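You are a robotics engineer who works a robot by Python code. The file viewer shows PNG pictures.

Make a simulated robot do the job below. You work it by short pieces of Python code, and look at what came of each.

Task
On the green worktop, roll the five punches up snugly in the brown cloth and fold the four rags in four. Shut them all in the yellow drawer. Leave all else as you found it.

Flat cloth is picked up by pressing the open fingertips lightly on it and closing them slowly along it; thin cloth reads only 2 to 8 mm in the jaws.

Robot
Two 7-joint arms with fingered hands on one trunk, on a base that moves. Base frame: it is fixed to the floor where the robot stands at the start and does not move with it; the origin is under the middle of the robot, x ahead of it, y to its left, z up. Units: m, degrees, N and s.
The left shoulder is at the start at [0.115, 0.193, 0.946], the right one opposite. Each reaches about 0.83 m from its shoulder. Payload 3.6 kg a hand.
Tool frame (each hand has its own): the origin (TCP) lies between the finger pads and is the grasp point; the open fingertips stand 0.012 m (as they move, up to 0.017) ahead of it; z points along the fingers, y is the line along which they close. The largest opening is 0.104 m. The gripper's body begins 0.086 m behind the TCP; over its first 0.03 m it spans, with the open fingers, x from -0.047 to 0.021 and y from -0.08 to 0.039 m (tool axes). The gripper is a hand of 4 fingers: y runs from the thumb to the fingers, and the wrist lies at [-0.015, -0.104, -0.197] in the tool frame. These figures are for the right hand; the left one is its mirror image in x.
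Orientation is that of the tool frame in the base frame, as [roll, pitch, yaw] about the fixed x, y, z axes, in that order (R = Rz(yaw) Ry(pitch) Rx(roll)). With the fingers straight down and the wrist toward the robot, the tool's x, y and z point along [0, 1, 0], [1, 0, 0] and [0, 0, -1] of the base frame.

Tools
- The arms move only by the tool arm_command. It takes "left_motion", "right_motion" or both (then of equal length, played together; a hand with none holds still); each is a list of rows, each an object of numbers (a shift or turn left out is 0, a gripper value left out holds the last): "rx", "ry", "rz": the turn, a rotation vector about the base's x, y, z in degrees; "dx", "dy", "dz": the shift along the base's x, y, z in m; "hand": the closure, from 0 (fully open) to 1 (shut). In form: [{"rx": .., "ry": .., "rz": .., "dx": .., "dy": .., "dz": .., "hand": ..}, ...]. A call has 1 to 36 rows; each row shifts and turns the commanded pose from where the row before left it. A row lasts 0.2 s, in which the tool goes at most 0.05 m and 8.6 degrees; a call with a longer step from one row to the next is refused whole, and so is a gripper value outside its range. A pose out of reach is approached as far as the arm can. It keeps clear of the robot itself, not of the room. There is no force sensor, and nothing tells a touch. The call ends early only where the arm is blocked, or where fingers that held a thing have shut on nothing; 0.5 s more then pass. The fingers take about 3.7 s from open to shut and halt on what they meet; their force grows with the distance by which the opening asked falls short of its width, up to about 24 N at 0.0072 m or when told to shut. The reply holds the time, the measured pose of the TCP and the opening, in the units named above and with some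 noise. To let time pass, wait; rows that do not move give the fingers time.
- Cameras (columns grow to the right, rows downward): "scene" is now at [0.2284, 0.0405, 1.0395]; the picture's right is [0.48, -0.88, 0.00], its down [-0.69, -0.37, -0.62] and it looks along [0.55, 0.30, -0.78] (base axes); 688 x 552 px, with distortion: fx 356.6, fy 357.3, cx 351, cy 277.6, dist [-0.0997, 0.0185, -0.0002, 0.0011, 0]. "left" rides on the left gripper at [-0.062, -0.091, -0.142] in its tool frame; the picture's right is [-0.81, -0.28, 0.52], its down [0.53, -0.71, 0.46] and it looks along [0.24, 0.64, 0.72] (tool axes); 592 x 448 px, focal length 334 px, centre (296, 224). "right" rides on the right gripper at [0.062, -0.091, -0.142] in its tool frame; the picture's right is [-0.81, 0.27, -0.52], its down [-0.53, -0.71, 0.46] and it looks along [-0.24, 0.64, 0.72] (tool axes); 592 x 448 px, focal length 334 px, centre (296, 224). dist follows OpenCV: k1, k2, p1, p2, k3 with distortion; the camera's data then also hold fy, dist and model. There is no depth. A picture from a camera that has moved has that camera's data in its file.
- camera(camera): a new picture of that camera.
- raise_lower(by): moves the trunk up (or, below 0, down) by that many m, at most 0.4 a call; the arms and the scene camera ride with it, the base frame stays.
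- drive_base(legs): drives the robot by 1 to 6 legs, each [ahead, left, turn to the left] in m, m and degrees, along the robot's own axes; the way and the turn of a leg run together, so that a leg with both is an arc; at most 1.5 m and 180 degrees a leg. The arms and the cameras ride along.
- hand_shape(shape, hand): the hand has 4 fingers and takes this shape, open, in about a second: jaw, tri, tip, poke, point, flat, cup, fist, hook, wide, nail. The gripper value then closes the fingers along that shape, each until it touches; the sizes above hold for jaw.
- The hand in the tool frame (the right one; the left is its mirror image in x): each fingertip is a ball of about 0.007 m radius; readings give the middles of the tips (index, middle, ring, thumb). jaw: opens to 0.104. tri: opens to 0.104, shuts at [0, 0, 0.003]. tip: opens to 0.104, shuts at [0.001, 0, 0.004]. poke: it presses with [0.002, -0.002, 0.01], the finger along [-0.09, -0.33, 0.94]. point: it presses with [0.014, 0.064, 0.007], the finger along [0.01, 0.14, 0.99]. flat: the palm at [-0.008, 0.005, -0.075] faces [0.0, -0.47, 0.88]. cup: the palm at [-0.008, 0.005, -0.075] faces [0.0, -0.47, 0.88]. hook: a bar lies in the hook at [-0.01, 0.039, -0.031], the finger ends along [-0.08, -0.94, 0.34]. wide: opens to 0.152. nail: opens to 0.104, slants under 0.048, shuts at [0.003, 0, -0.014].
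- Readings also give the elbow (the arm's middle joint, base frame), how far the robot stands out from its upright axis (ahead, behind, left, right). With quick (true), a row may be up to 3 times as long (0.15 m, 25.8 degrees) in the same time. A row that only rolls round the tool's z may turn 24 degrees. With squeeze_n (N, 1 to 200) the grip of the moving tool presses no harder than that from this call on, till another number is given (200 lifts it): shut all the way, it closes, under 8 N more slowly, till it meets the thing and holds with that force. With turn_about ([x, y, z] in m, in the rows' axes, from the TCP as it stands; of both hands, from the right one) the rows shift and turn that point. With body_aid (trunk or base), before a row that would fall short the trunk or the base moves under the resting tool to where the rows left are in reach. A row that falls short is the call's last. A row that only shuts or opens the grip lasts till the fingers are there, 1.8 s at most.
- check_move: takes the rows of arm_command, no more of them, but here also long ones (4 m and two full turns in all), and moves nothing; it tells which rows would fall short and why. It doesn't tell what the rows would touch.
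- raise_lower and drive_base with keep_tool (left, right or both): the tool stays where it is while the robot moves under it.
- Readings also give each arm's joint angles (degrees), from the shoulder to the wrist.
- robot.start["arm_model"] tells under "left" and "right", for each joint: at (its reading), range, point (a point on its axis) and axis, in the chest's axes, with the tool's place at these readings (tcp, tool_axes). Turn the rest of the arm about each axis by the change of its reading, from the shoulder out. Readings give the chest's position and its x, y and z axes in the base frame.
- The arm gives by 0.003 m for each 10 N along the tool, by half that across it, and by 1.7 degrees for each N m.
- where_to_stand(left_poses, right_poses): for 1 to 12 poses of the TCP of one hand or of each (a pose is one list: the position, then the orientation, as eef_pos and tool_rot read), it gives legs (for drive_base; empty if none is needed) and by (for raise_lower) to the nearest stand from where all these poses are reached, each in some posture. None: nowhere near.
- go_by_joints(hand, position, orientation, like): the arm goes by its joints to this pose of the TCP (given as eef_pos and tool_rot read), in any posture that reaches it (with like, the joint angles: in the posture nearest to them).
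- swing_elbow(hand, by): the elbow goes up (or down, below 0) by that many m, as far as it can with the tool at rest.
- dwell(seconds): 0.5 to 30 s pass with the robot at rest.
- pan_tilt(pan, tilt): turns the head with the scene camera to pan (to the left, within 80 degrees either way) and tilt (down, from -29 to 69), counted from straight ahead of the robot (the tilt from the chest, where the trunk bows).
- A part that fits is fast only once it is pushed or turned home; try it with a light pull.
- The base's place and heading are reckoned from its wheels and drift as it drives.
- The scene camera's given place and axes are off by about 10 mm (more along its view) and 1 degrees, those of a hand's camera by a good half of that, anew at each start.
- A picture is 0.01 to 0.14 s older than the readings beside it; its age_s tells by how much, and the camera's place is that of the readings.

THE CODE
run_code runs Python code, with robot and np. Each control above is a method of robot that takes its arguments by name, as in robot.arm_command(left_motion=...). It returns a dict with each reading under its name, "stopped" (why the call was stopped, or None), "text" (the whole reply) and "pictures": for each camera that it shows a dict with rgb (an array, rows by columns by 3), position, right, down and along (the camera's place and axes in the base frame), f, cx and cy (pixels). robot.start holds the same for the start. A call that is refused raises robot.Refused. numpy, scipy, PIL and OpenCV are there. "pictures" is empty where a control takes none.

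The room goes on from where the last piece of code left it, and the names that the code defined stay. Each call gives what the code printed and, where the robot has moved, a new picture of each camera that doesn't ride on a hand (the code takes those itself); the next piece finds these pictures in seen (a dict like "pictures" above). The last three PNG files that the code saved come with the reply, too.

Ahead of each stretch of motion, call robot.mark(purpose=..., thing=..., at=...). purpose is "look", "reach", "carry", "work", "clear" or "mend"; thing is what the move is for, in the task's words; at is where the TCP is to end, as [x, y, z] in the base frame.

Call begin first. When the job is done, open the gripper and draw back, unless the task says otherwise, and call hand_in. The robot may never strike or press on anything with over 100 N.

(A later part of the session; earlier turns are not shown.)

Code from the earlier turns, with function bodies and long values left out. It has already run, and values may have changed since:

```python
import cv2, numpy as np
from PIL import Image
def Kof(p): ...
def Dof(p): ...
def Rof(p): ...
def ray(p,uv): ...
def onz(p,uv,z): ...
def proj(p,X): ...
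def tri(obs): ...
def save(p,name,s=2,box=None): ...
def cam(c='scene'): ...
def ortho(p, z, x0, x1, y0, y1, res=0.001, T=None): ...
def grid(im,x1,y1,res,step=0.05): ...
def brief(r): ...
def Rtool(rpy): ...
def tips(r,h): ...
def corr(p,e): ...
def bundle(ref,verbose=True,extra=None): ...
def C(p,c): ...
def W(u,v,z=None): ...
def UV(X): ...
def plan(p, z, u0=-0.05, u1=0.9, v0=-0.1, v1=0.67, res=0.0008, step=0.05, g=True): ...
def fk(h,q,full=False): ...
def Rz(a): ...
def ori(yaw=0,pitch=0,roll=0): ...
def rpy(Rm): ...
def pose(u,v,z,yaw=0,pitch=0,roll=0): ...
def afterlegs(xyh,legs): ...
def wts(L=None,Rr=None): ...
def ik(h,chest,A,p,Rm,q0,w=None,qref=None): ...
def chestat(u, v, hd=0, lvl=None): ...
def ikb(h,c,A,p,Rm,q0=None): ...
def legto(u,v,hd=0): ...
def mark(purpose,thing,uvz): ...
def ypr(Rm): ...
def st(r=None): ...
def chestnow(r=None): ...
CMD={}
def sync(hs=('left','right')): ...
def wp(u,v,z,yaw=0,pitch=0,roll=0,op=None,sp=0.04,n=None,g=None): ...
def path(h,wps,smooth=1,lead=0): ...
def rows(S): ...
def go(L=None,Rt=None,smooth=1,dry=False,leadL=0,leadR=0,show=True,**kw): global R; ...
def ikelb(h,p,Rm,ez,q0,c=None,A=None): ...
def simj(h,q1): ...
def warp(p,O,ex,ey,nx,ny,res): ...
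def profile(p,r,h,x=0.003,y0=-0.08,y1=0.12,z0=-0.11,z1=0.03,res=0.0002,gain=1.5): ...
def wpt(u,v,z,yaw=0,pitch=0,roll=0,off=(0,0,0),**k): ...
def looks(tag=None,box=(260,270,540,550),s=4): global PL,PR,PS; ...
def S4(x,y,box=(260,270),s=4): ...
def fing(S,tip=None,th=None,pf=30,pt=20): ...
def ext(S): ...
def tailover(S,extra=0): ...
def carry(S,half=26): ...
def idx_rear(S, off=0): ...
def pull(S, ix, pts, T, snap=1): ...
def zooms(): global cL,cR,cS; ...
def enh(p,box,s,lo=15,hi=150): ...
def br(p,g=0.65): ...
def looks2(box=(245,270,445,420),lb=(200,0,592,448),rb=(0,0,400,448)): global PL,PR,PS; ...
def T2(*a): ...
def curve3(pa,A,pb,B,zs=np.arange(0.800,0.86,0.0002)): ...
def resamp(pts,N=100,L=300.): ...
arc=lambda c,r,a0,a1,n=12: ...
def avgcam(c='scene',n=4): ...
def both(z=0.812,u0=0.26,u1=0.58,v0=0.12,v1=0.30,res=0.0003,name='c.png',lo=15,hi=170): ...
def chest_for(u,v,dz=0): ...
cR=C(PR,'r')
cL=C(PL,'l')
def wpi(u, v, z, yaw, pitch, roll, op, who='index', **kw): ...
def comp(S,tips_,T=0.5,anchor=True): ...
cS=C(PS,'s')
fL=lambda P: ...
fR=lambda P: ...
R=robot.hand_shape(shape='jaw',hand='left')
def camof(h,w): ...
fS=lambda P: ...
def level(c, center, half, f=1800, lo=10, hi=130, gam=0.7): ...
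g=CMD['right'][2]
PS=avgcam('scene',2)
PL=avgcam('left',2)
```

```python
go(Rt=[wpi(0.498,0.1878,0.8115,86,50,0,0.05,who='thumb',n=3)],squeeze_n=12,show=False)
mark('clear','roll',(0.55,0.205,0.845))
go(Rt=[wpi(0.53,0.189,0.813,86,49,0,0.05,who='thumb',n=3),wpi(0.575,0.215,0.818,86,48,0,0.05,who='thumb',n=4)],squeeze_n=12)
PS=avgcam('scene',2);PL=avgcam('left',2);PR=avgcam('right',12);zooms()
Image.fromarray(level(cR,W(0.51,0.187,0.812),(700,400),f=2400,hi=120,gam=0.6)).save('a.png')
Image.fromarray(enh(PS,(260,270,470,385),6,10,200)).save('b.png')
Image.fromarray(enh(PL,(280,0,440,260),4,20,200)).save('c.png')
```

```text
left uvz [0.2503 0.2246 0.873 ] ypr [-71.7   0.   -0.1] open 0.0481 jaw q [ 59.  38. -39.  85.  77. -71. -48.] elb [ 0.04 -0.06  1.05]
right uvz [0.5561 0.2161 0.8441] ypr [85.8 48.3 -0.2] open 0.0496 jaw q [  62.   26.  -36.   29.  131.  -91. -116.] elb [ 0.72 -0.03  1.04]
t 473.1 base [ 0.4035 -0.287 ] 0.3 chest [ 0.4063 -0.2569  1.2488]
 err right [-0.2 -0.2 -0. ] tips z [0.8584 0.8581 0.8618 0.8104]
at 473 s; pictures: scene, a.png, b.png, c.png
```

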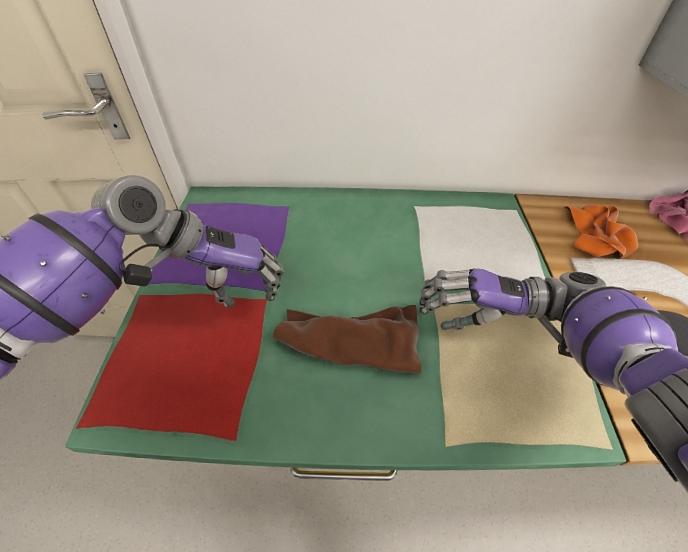

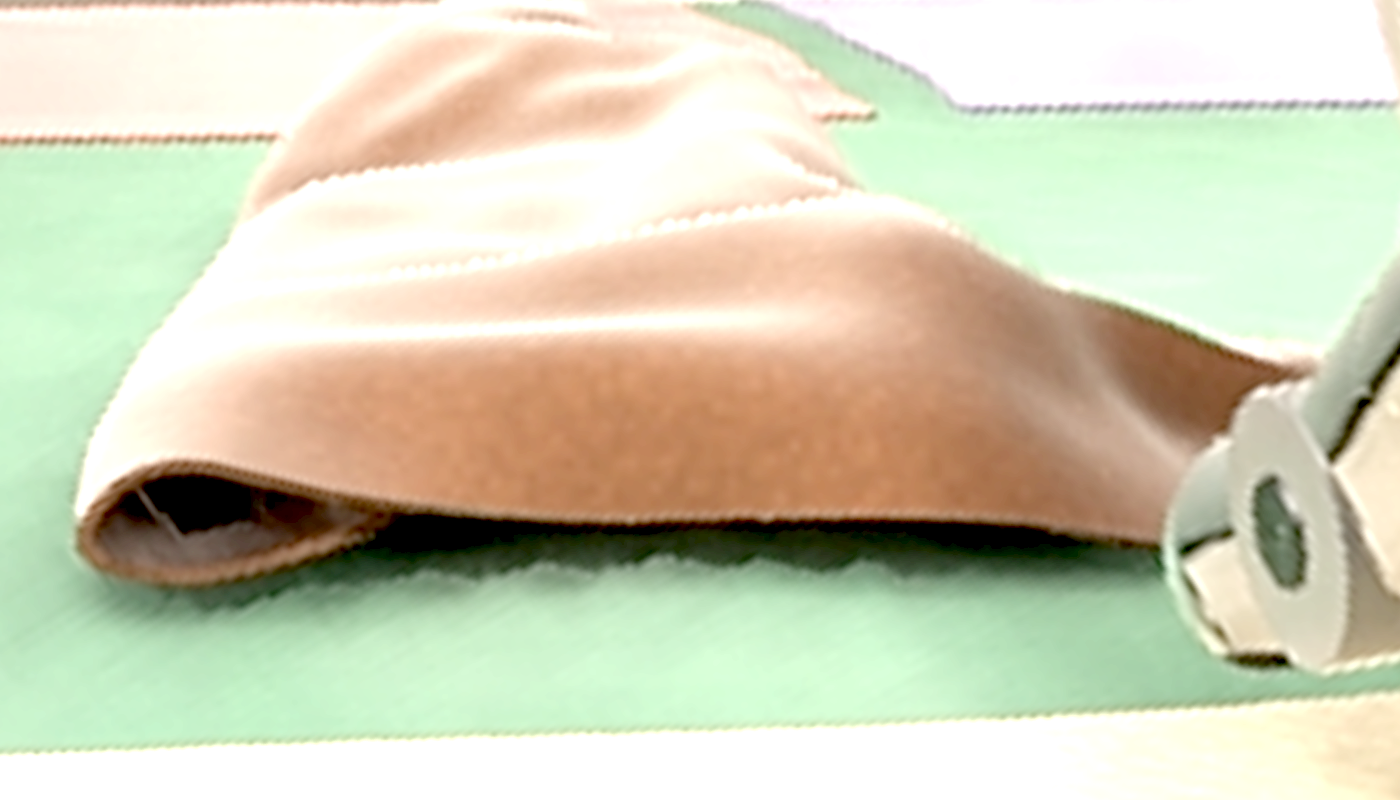

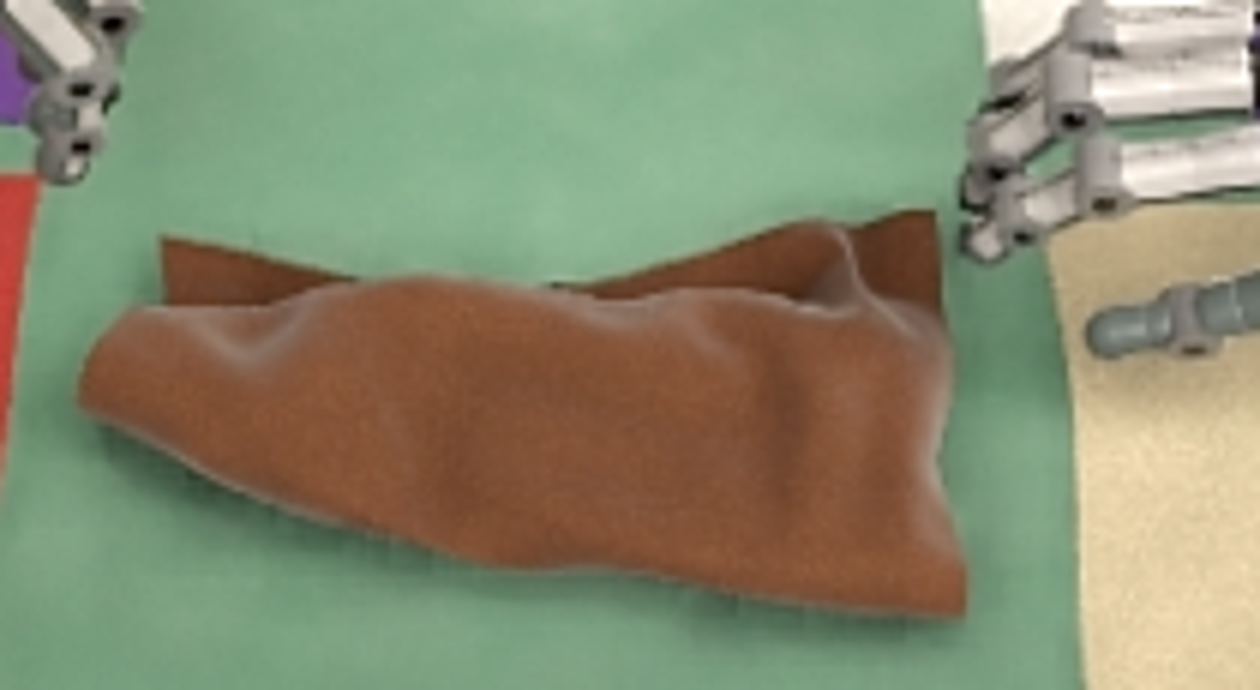

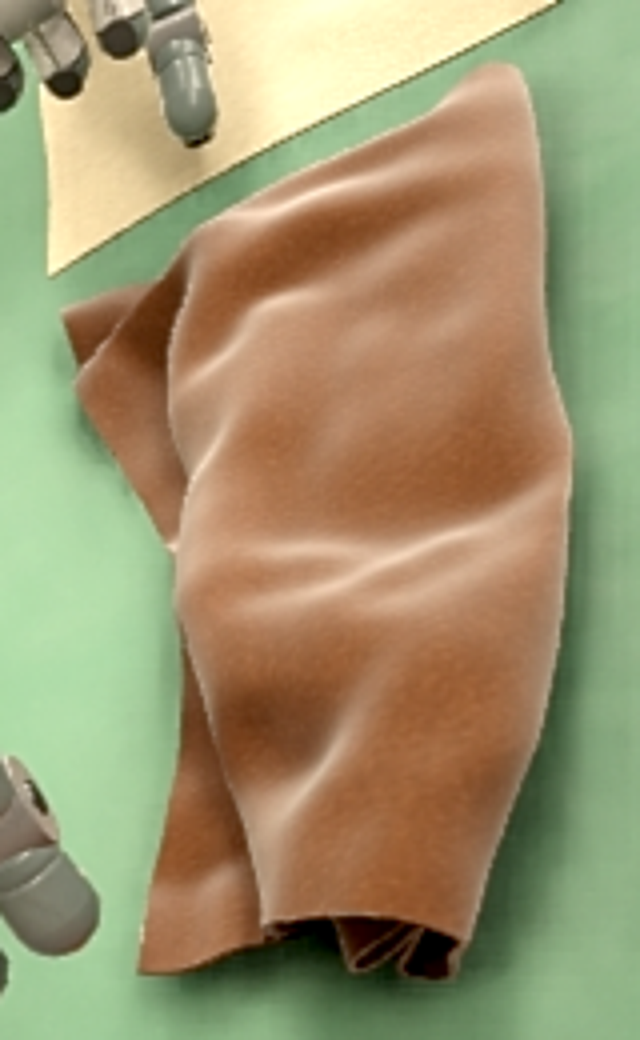

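```python
print('pleat top',T2((cS,fS([(822,221)])[0]),(cL,(280+78/4,388/4))))
print('corner',T2((cS,fS([(935,211)])[0]),(cL,(280+64/4,313/4))))
print('left corner',T2((cS,fS([(162,237)])[0]),(cL,(280+141/4,972/4))))
print('front right',T2((cS,fS([(963,612)])[0]),(cL,(280+520/4,72/4))))
print('left end front',T2((cS,fS([(80,398)])[0]),(cL,(280+465/4,945/4))),'rear',T2((cS,fS([(140,305)])[0]),(cL,(280+265/4,925/4))))
im=plan(cS,0.807,0.26,0.60,0.10,0.30,res=0.0003,step=0.02);Image.fromarray(np.clip(im*1.5,0,255).astype(np.uint8)).save('c.png')
```

```text
pleat top (array([0.496 , 0.2601, 0.8063]), [array([ 0. , -0.4]), array([0.6, 0.1])])
corner (array([0.5302, 0.2633, 0.8081]), [array([ 0. , -0.4]), array([0.6, 0.1])])
left corner (array([0.3009, 0.2423, 0.8167]), [array([ 0.1, -0.6]), array([1.5, 0.3])])
front right (array([0.525 , 0.1322, 0.809 ]), [array([ 0.1, -0.3]), array([0.6, 0. ])])
left end front (array([0.2863, 0.1829, 0.8218]), [array([-0. ,  0.1]), array([-0.3, -0. ])]) rear (array([0.2991, 0.2145, 0.8228]), [array([ 0.2, -0.6]), array([1.6, 0.4])])
at 473 s; pictures: c.png
```

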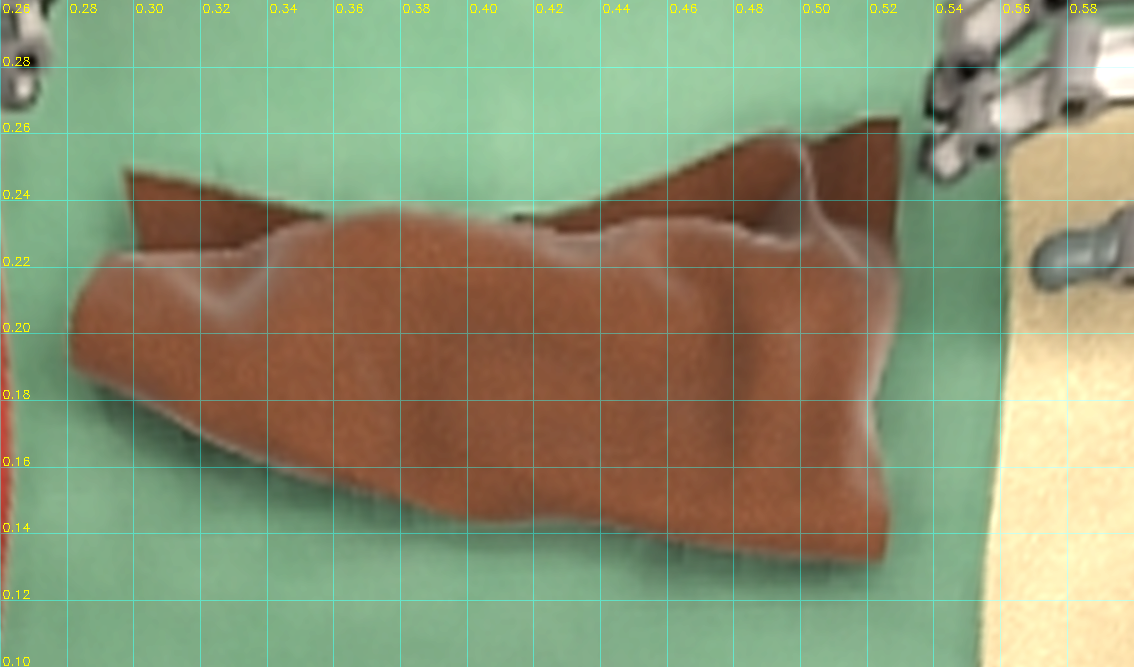

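```python
mark('look','inner flap of the brown cloth',(0.499,0.249,0.8125))
go(Rt=[wp(0.53,0.24,0.862,82,22,op=0.035,n=4),wp(0.501,0.249,0.845,80,3,op=0.028,n=4),wp(0.499,0.249,0.8125,80,1,op=0.028,n=5)],squeeze_n=5)
go(Rt=[wp(0.499,0.249,0.8127,80,1,g=1,n=8),wp(0.499,0.249,0.8127,80,1,g=1,n=1)],squeeze_n=5)
print(R['right_fingertips'])
PR=cam('right');PL=cam('left');save(np.hstack([br(PL)['rgb'],br(PR)['rgb']]),'a.png',1.6)
```

```text
left uvz [0.2504 0.2243 0.8735] ypr [-72.2   0.   -0. ] open 0.0481 jaw q [ 59.  38. -39.  85.  77. -72. -48.] elb [ 0.04 -0.06  1.05]
right uvz [0.4984 0.2495 0.8132] ypr [79.7  1.3 -0. ] open 0.029 jaw q [ 72.  30. -65.  66.  93. -57. -62.] elb [ 0.73 -0.01  1.08]
t 476.2 base [ 0.4035 -0.287 ] 0.3 chest [ 0.4063 -0.257   1.2488]
 err right [-0.6  0.5  0.7] tips z [0.8029 0.8023 0.807  0.8025]
left uvz [0.2505 0.2244 0.8734] ypr [-72.2   0.   -0. ] open 0.0481 jaw q [ 59.  38. -39.  85.  77. -72. -48.] elb [ 0.04 -0.06  1.05]
right uvz [0.4985 0.2494 0.8125] ypr [79.7  1.3 -0. ] open 0.0081 jaw q [ 72.  30. -65.  66.  93. -57. -62.] elb [ 0.73 -0.01  1.08]
t 478.7 base [ 0.4035 -0.287 ] 0.3 chest [ 0.4062 -0.2568  1.2487]
 err right [-0.5  0.4 -0.2] tips z [0.8026 0.8025 0.8049 0.8036]
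[[0.0053, 0.0092, 0.0031], [-0.0116, 0.0114, 0.0033], [-0.0279, 0.0087, 0.0008], [0.0009, -0.0063, 0.0018]]
at 479 s; pictures: scene, a.png
```

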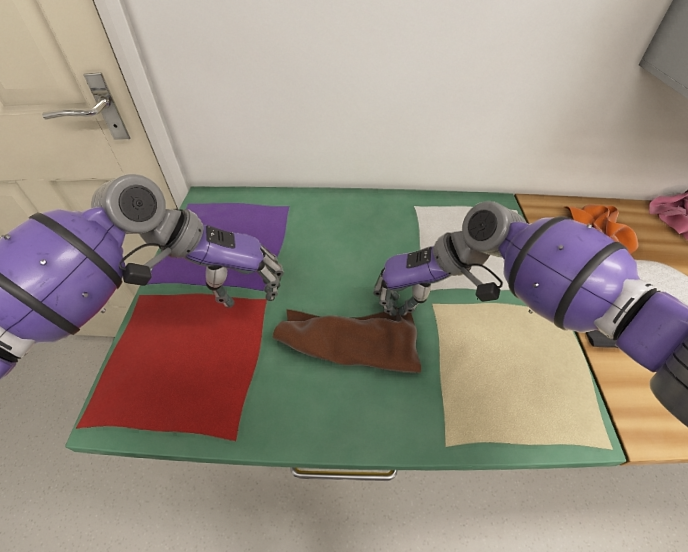

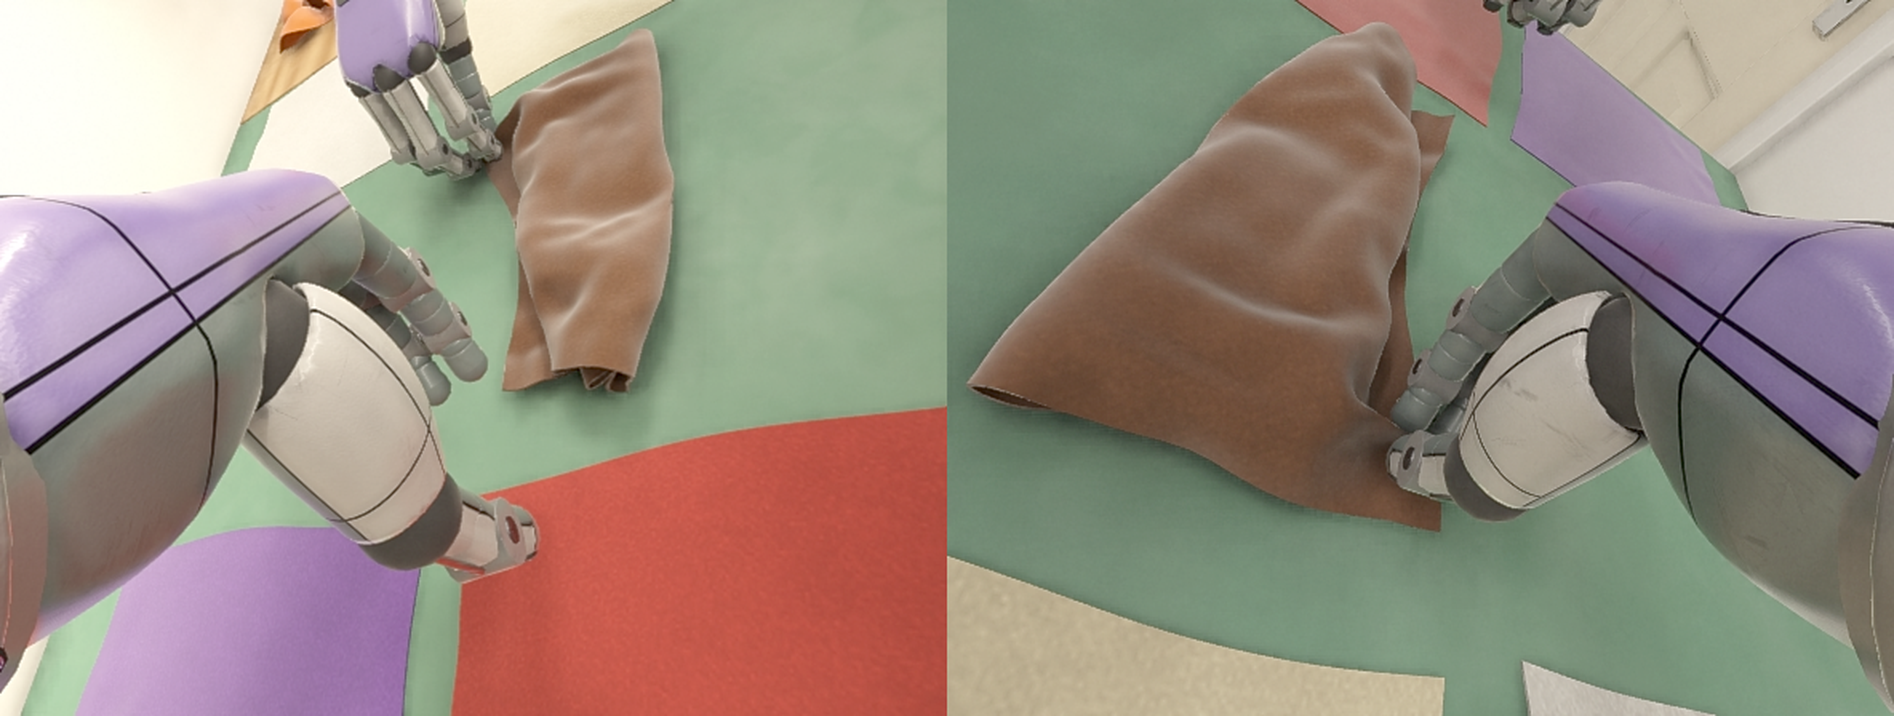

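```python
go(Rt=[wp(0.500,0.246,0.845,82,12,g=1,n=5),wp(0.505,0.228,0.885,86,40,g=1,n=7)],squeeze_n=7)
print(R['right_fingertips'])
PS=cam('scene');PL=cam('left');PR=avgcam('right',3);zooms()
Image.fromarray(level(cR,W(0.50,0.195,0.825),(700,550),f=1700,lo=5,hi=130,gam=0.6)).save('a.png')
Image.fromarray(enh(PL,(250,0,440,260),4,20,200)).save('c.png')
```

```text
left uvz [0.2505 0.2244 0.8734] ypr [-72.2   0.   -0. ] open 0.0481 jaw q [ 59.  38. -39.  85.  77. -72. -48.] elb [ 0.04 -0.06  1.05]
right uvz [0.5043 0.2283 0.8847] ypr [85.9 40.2 -0.3] open 0.0067 jaw q [ 59.  32. -41.  58. 126. -73. -97.] elb [ 0.75 -0.05  1.04]
t 481.6 base [ 0.4035 -0.287 ] 0.3 chest [ 0.4062 -0.2568  1.2487]
 err right [-0.7  0.3 -0.3] tips z [0.8813 0.8823 0.8807 0.8731]
[[0.0046, 0.0089, 0.0028], [-0.0105, 0.009, 0.0015], [-0.0278, 0.0048, 0.0], [0.0004, -0.0053, 0.0015]]
at 482 s; pictures: scene, a.png, c.png
```

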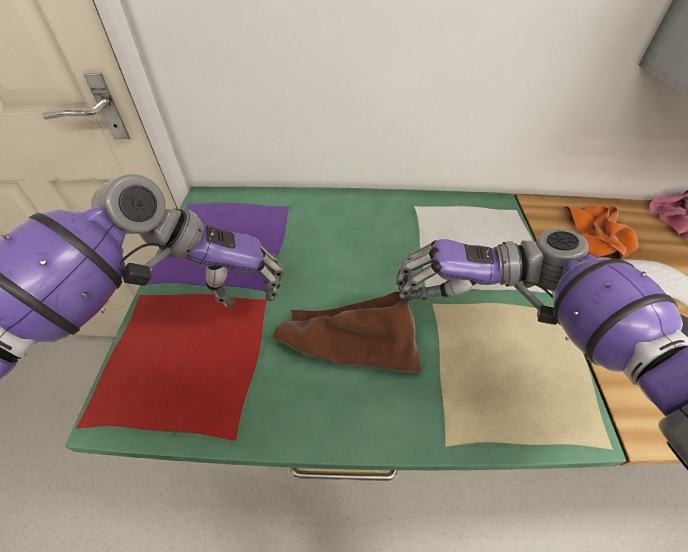

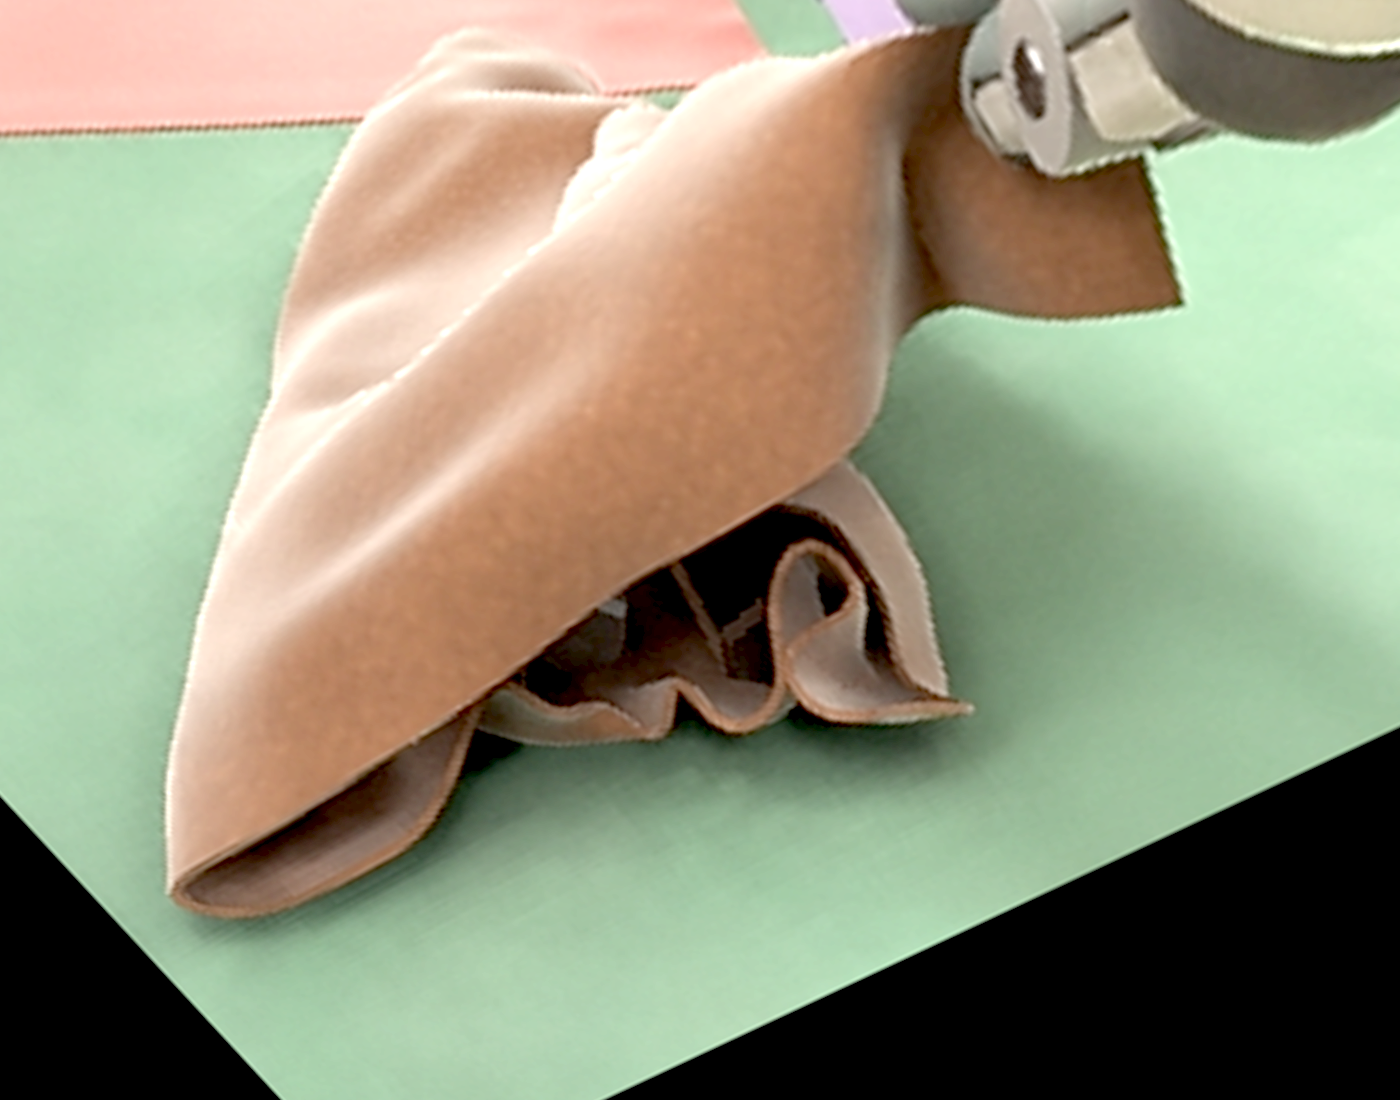

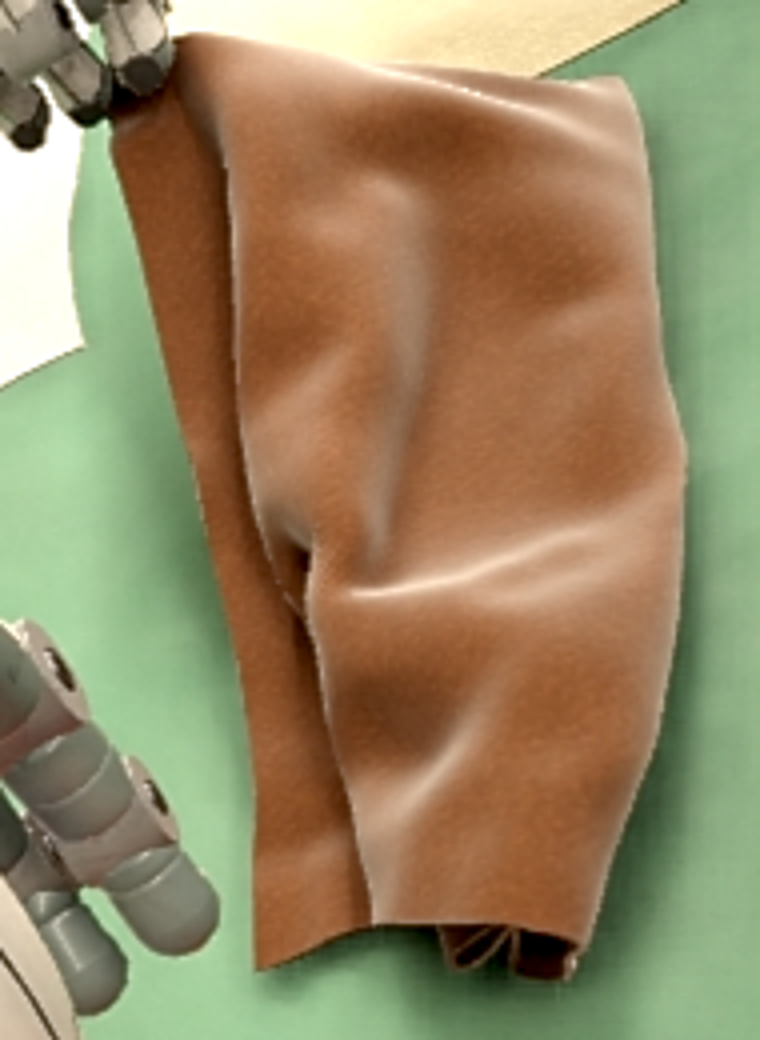

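```python
for y in (112,106,100):
    if go(Rt=[wp(0.508,0.205,0.908,y,38,g=1,n=7)],dry=True): break
go(Rt=[wp(0.508,0.205,0.908,y,38,g=1,n=7)],squeeze_n=7)
PS=cam('scene');PL=cam('left');PR=avgcam('right',3);zooms();print(UV(cR['position']))
Image.fromarray(level(cR,W(0.49,0.195,0.83),(700,550),f=1800,lo=5,hi=130,gam=0.6)).save('a.png')
Image.fromarray(enh(PL,(250,0,440,260),4,20,200)).save('c.png')
```

```text
rows 7 in reach
left uvz [0.2505 0.2244 0.8734] ypr [-72.2   0.   -0. ] open 0.0481 jaw q [ 59.  38. -39.  85.  77. -72. -48.] elb [ 0.04 -0.06  1.05]
right uvz [0.5083 0.2049 0.9074] ypr [111.9  37.9  -0. ] open 0.0067 jaw q [  76.   21.  -48.   33.  121. -103. -108.] elb [0.69 0.02 1.09]
t 483.7 base [ 0.4035 -0.287 ] 0.3 chest [ 0.4062 -0.2569  1.2487]
 err right [ 0.3 -0.1 -0.6] tips z [0.9037 0.9047 0.9033 0.896 ]
[0.6808 0.2098 0.962 ]
at 484 s; pictures: scene, a.png, c.png
```

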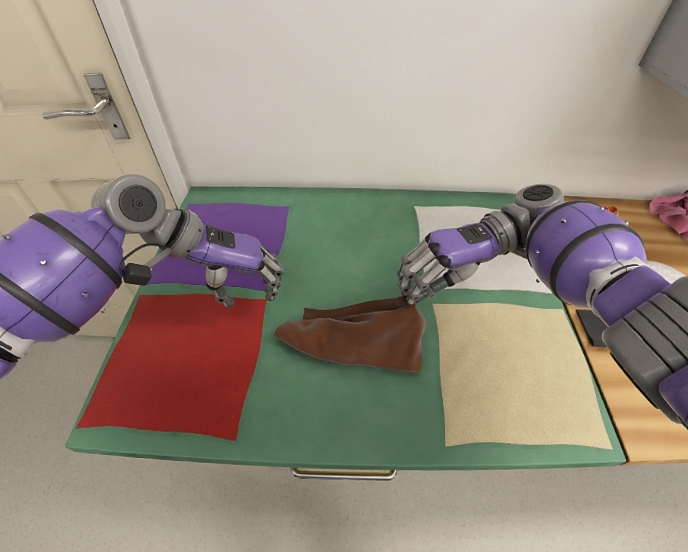

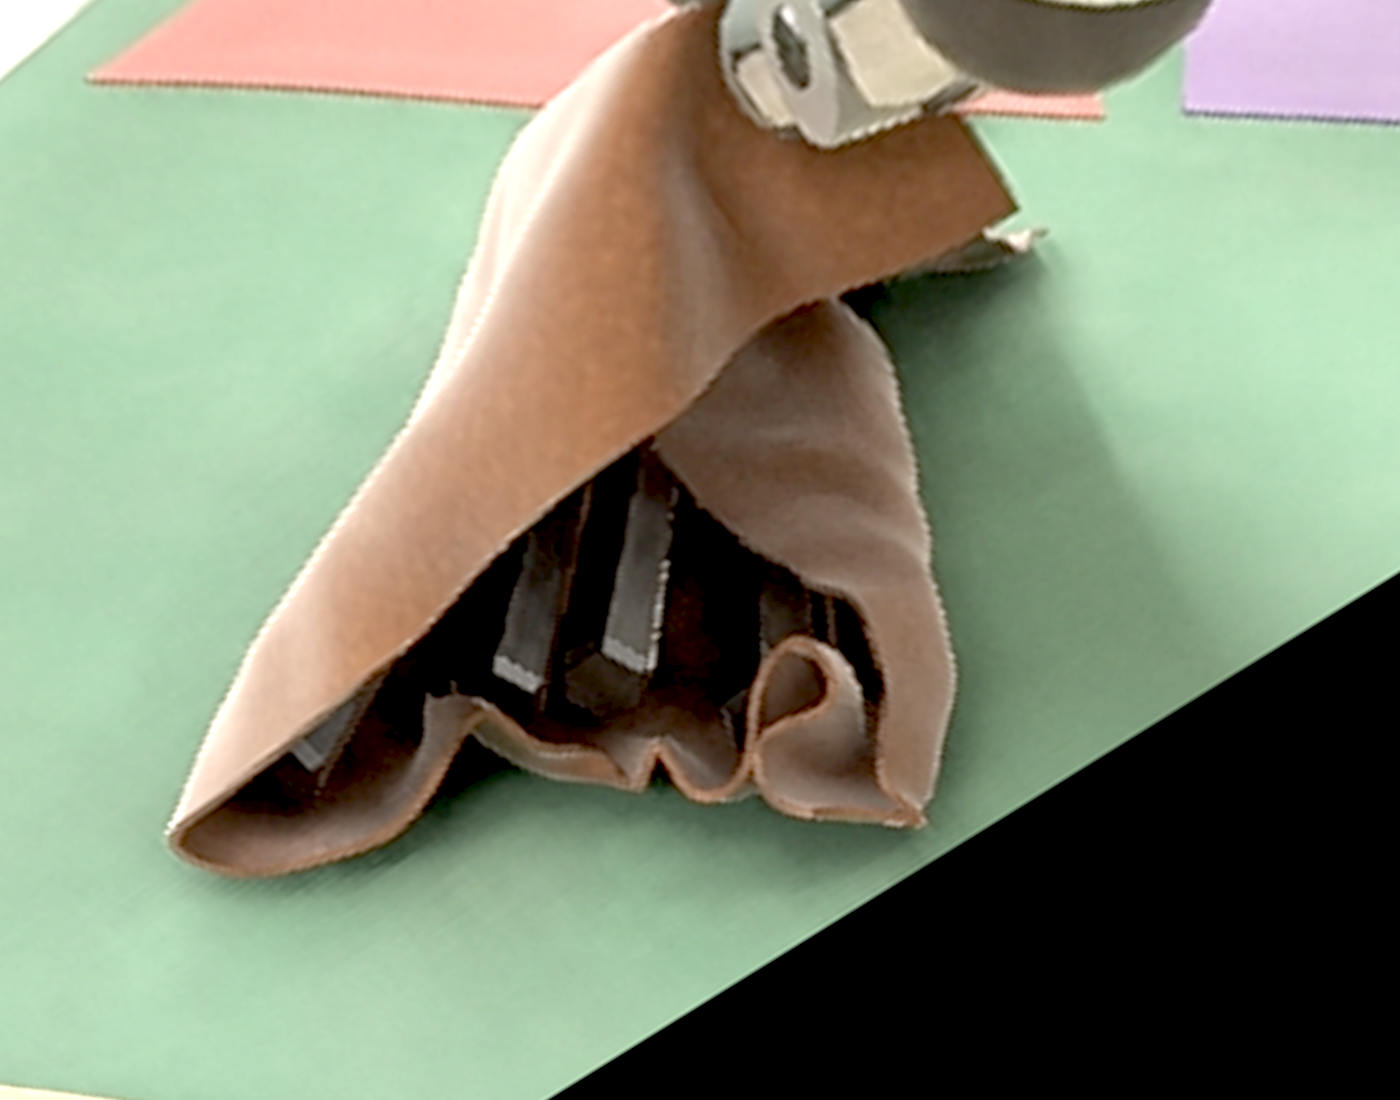

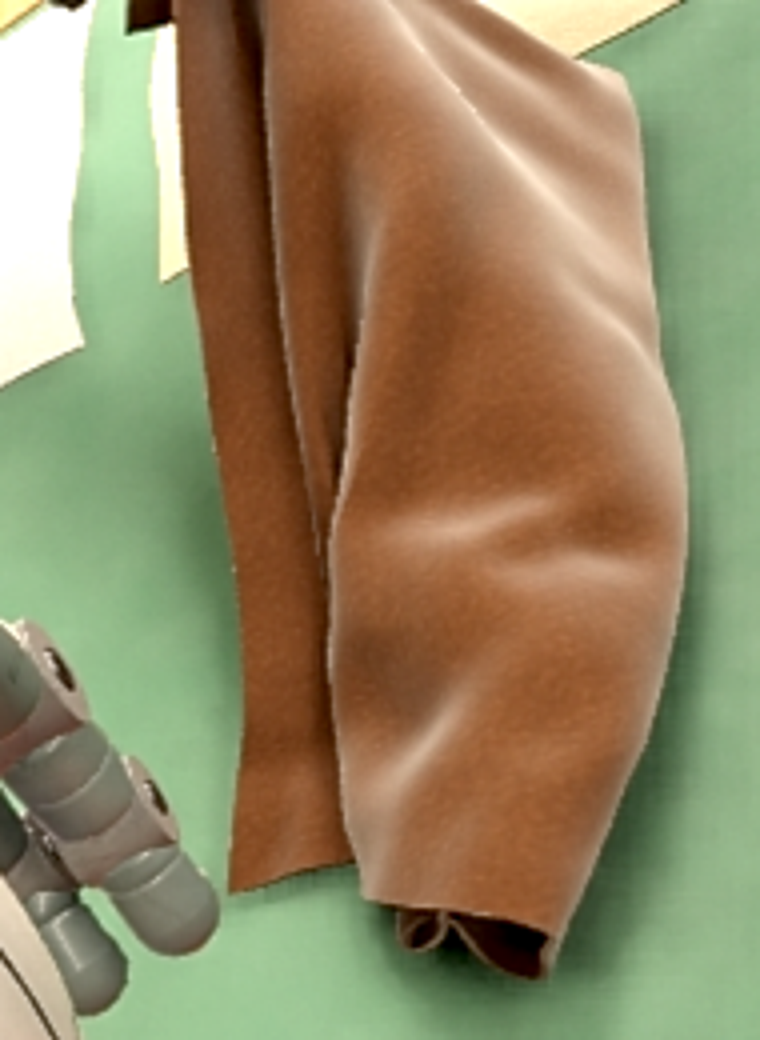

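```python
def avgf(c,n):
    ps=[cam(c) for _ in range(n)];p=dict(ps[-1]);p['rgb']=np.mean([q['rgb'].astype(np.float32) for q in ps],0);return p
Pf=avgf('right',10);cf=dict(cR);cf['rgb']=Pf['rgb']
im=level(cf,W(0.485,0.18,0.812),(700,400),f=3200,lo=0,hi=55,gam=0.8);Image.fromarray(im).save('a.png')
q=dict(cR);q['rgb']=(np.clip(Pf['rgb']/70,0,1)**0.7*255).astype(np.uint8)
Image.fromarray(plan(q,0.812,0.40,0.55,0.12,0.25,res=0.00015,step=0.01)).save('c.png')
```

```text
at 484 s; pictures: a.png, c.png
```

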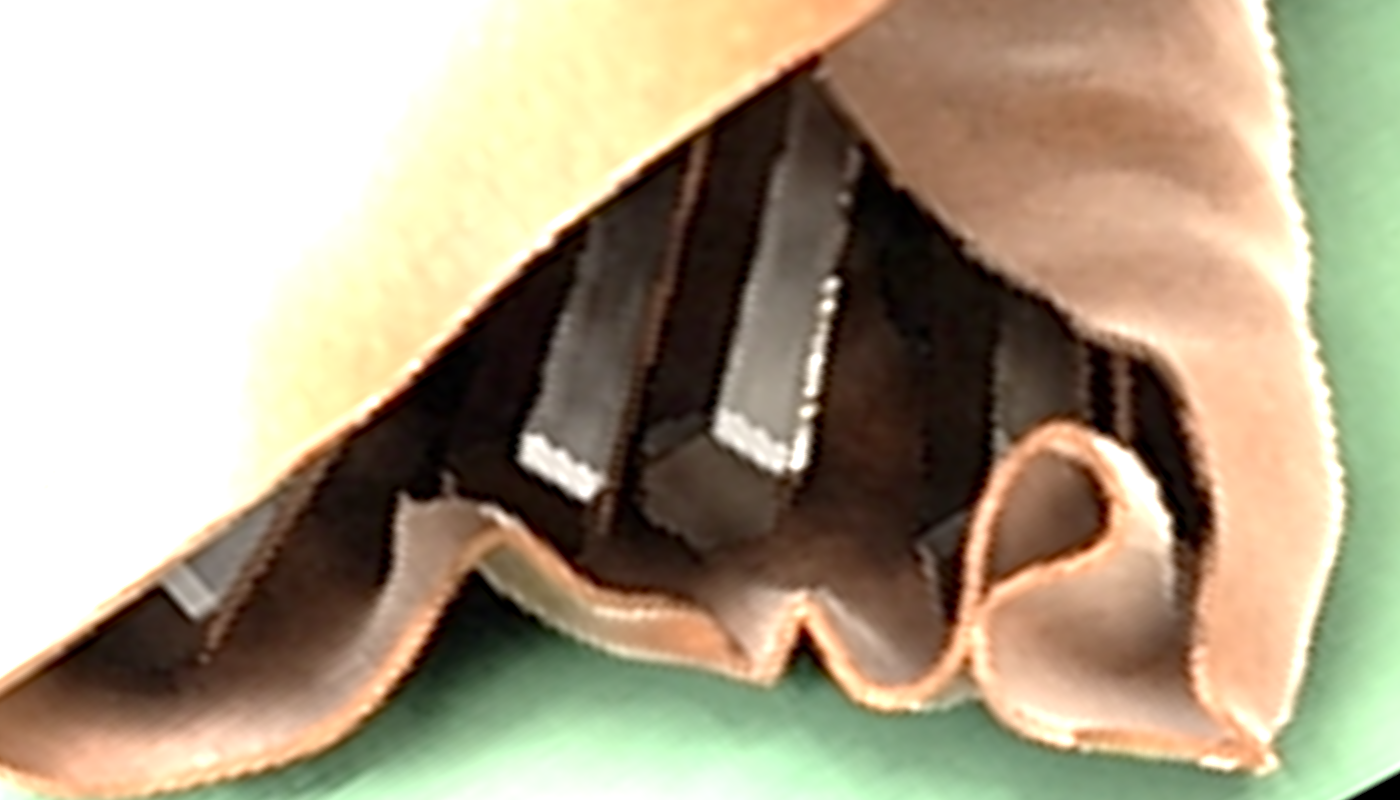

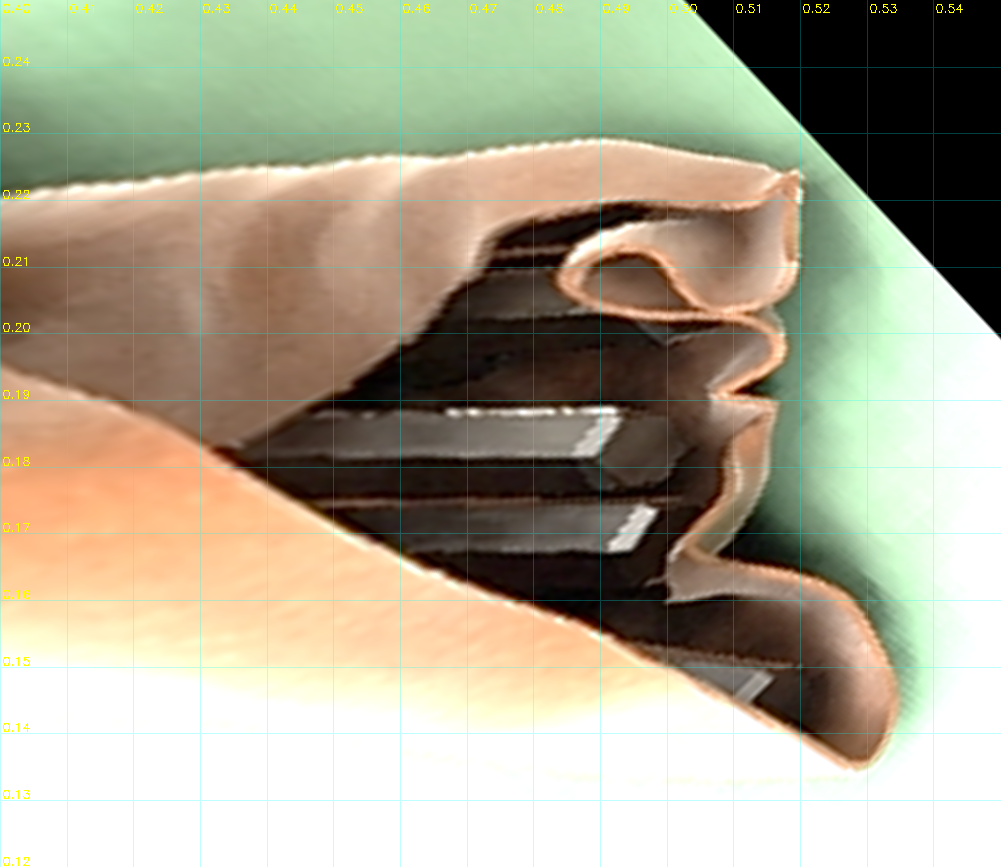

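```python
mark('work','draw the brown cloth tight over the punches',(0.503,0.281,0.822))
go(Rt=[wp(0.505,0.245,0.882,92,24,g=1,n=6),wp(0.503,0.270,0.845,72,10,g=1,n=5),wp(0.503,0.281,0.824,66,4,g=1,n=4)],squeeze_n=7)
PS=cam('scene');PL=cam('left');PR=cam('right');zooms()
save(np.hstack([br(PL)['rgb'],br(PR)['rgb']]),'a.png',1.6)
both(z=0.807,u0=0.26,u1=0.58,v0=0.12,v1=0.32)
Image.fromarray(enh(PS,(260,270,470,385),6,10,200)).save('b.png')
```

```text
left uvz [0.2505 0.2244 0.8734] ypr [-72.2   0.   -0. ] open 0.0481 jaw q [ 59.  38. -39.  85.  77. -72. -48.] elb [ 0.04 -0.06  1.05]
right uvz [0.5026 0.2807 0.8247] ypr [66.   4.1 -0.1] open 0.0067 jaw q [ 73.  31. -65.  66.  90. -49. -50.] elb [ 0.74 -0.01  1.08]
t 487.2 base [ 0.4035 -0.287 ] 0.3 chest [ 0.4063 -0.2569  1.2489]
 err right [-0.4 -0.3  0.7] tips z [0.8156 0.8168 0.818  0.8158]
at 487 s; pictures: scene, a.png, c.png, b.png
```

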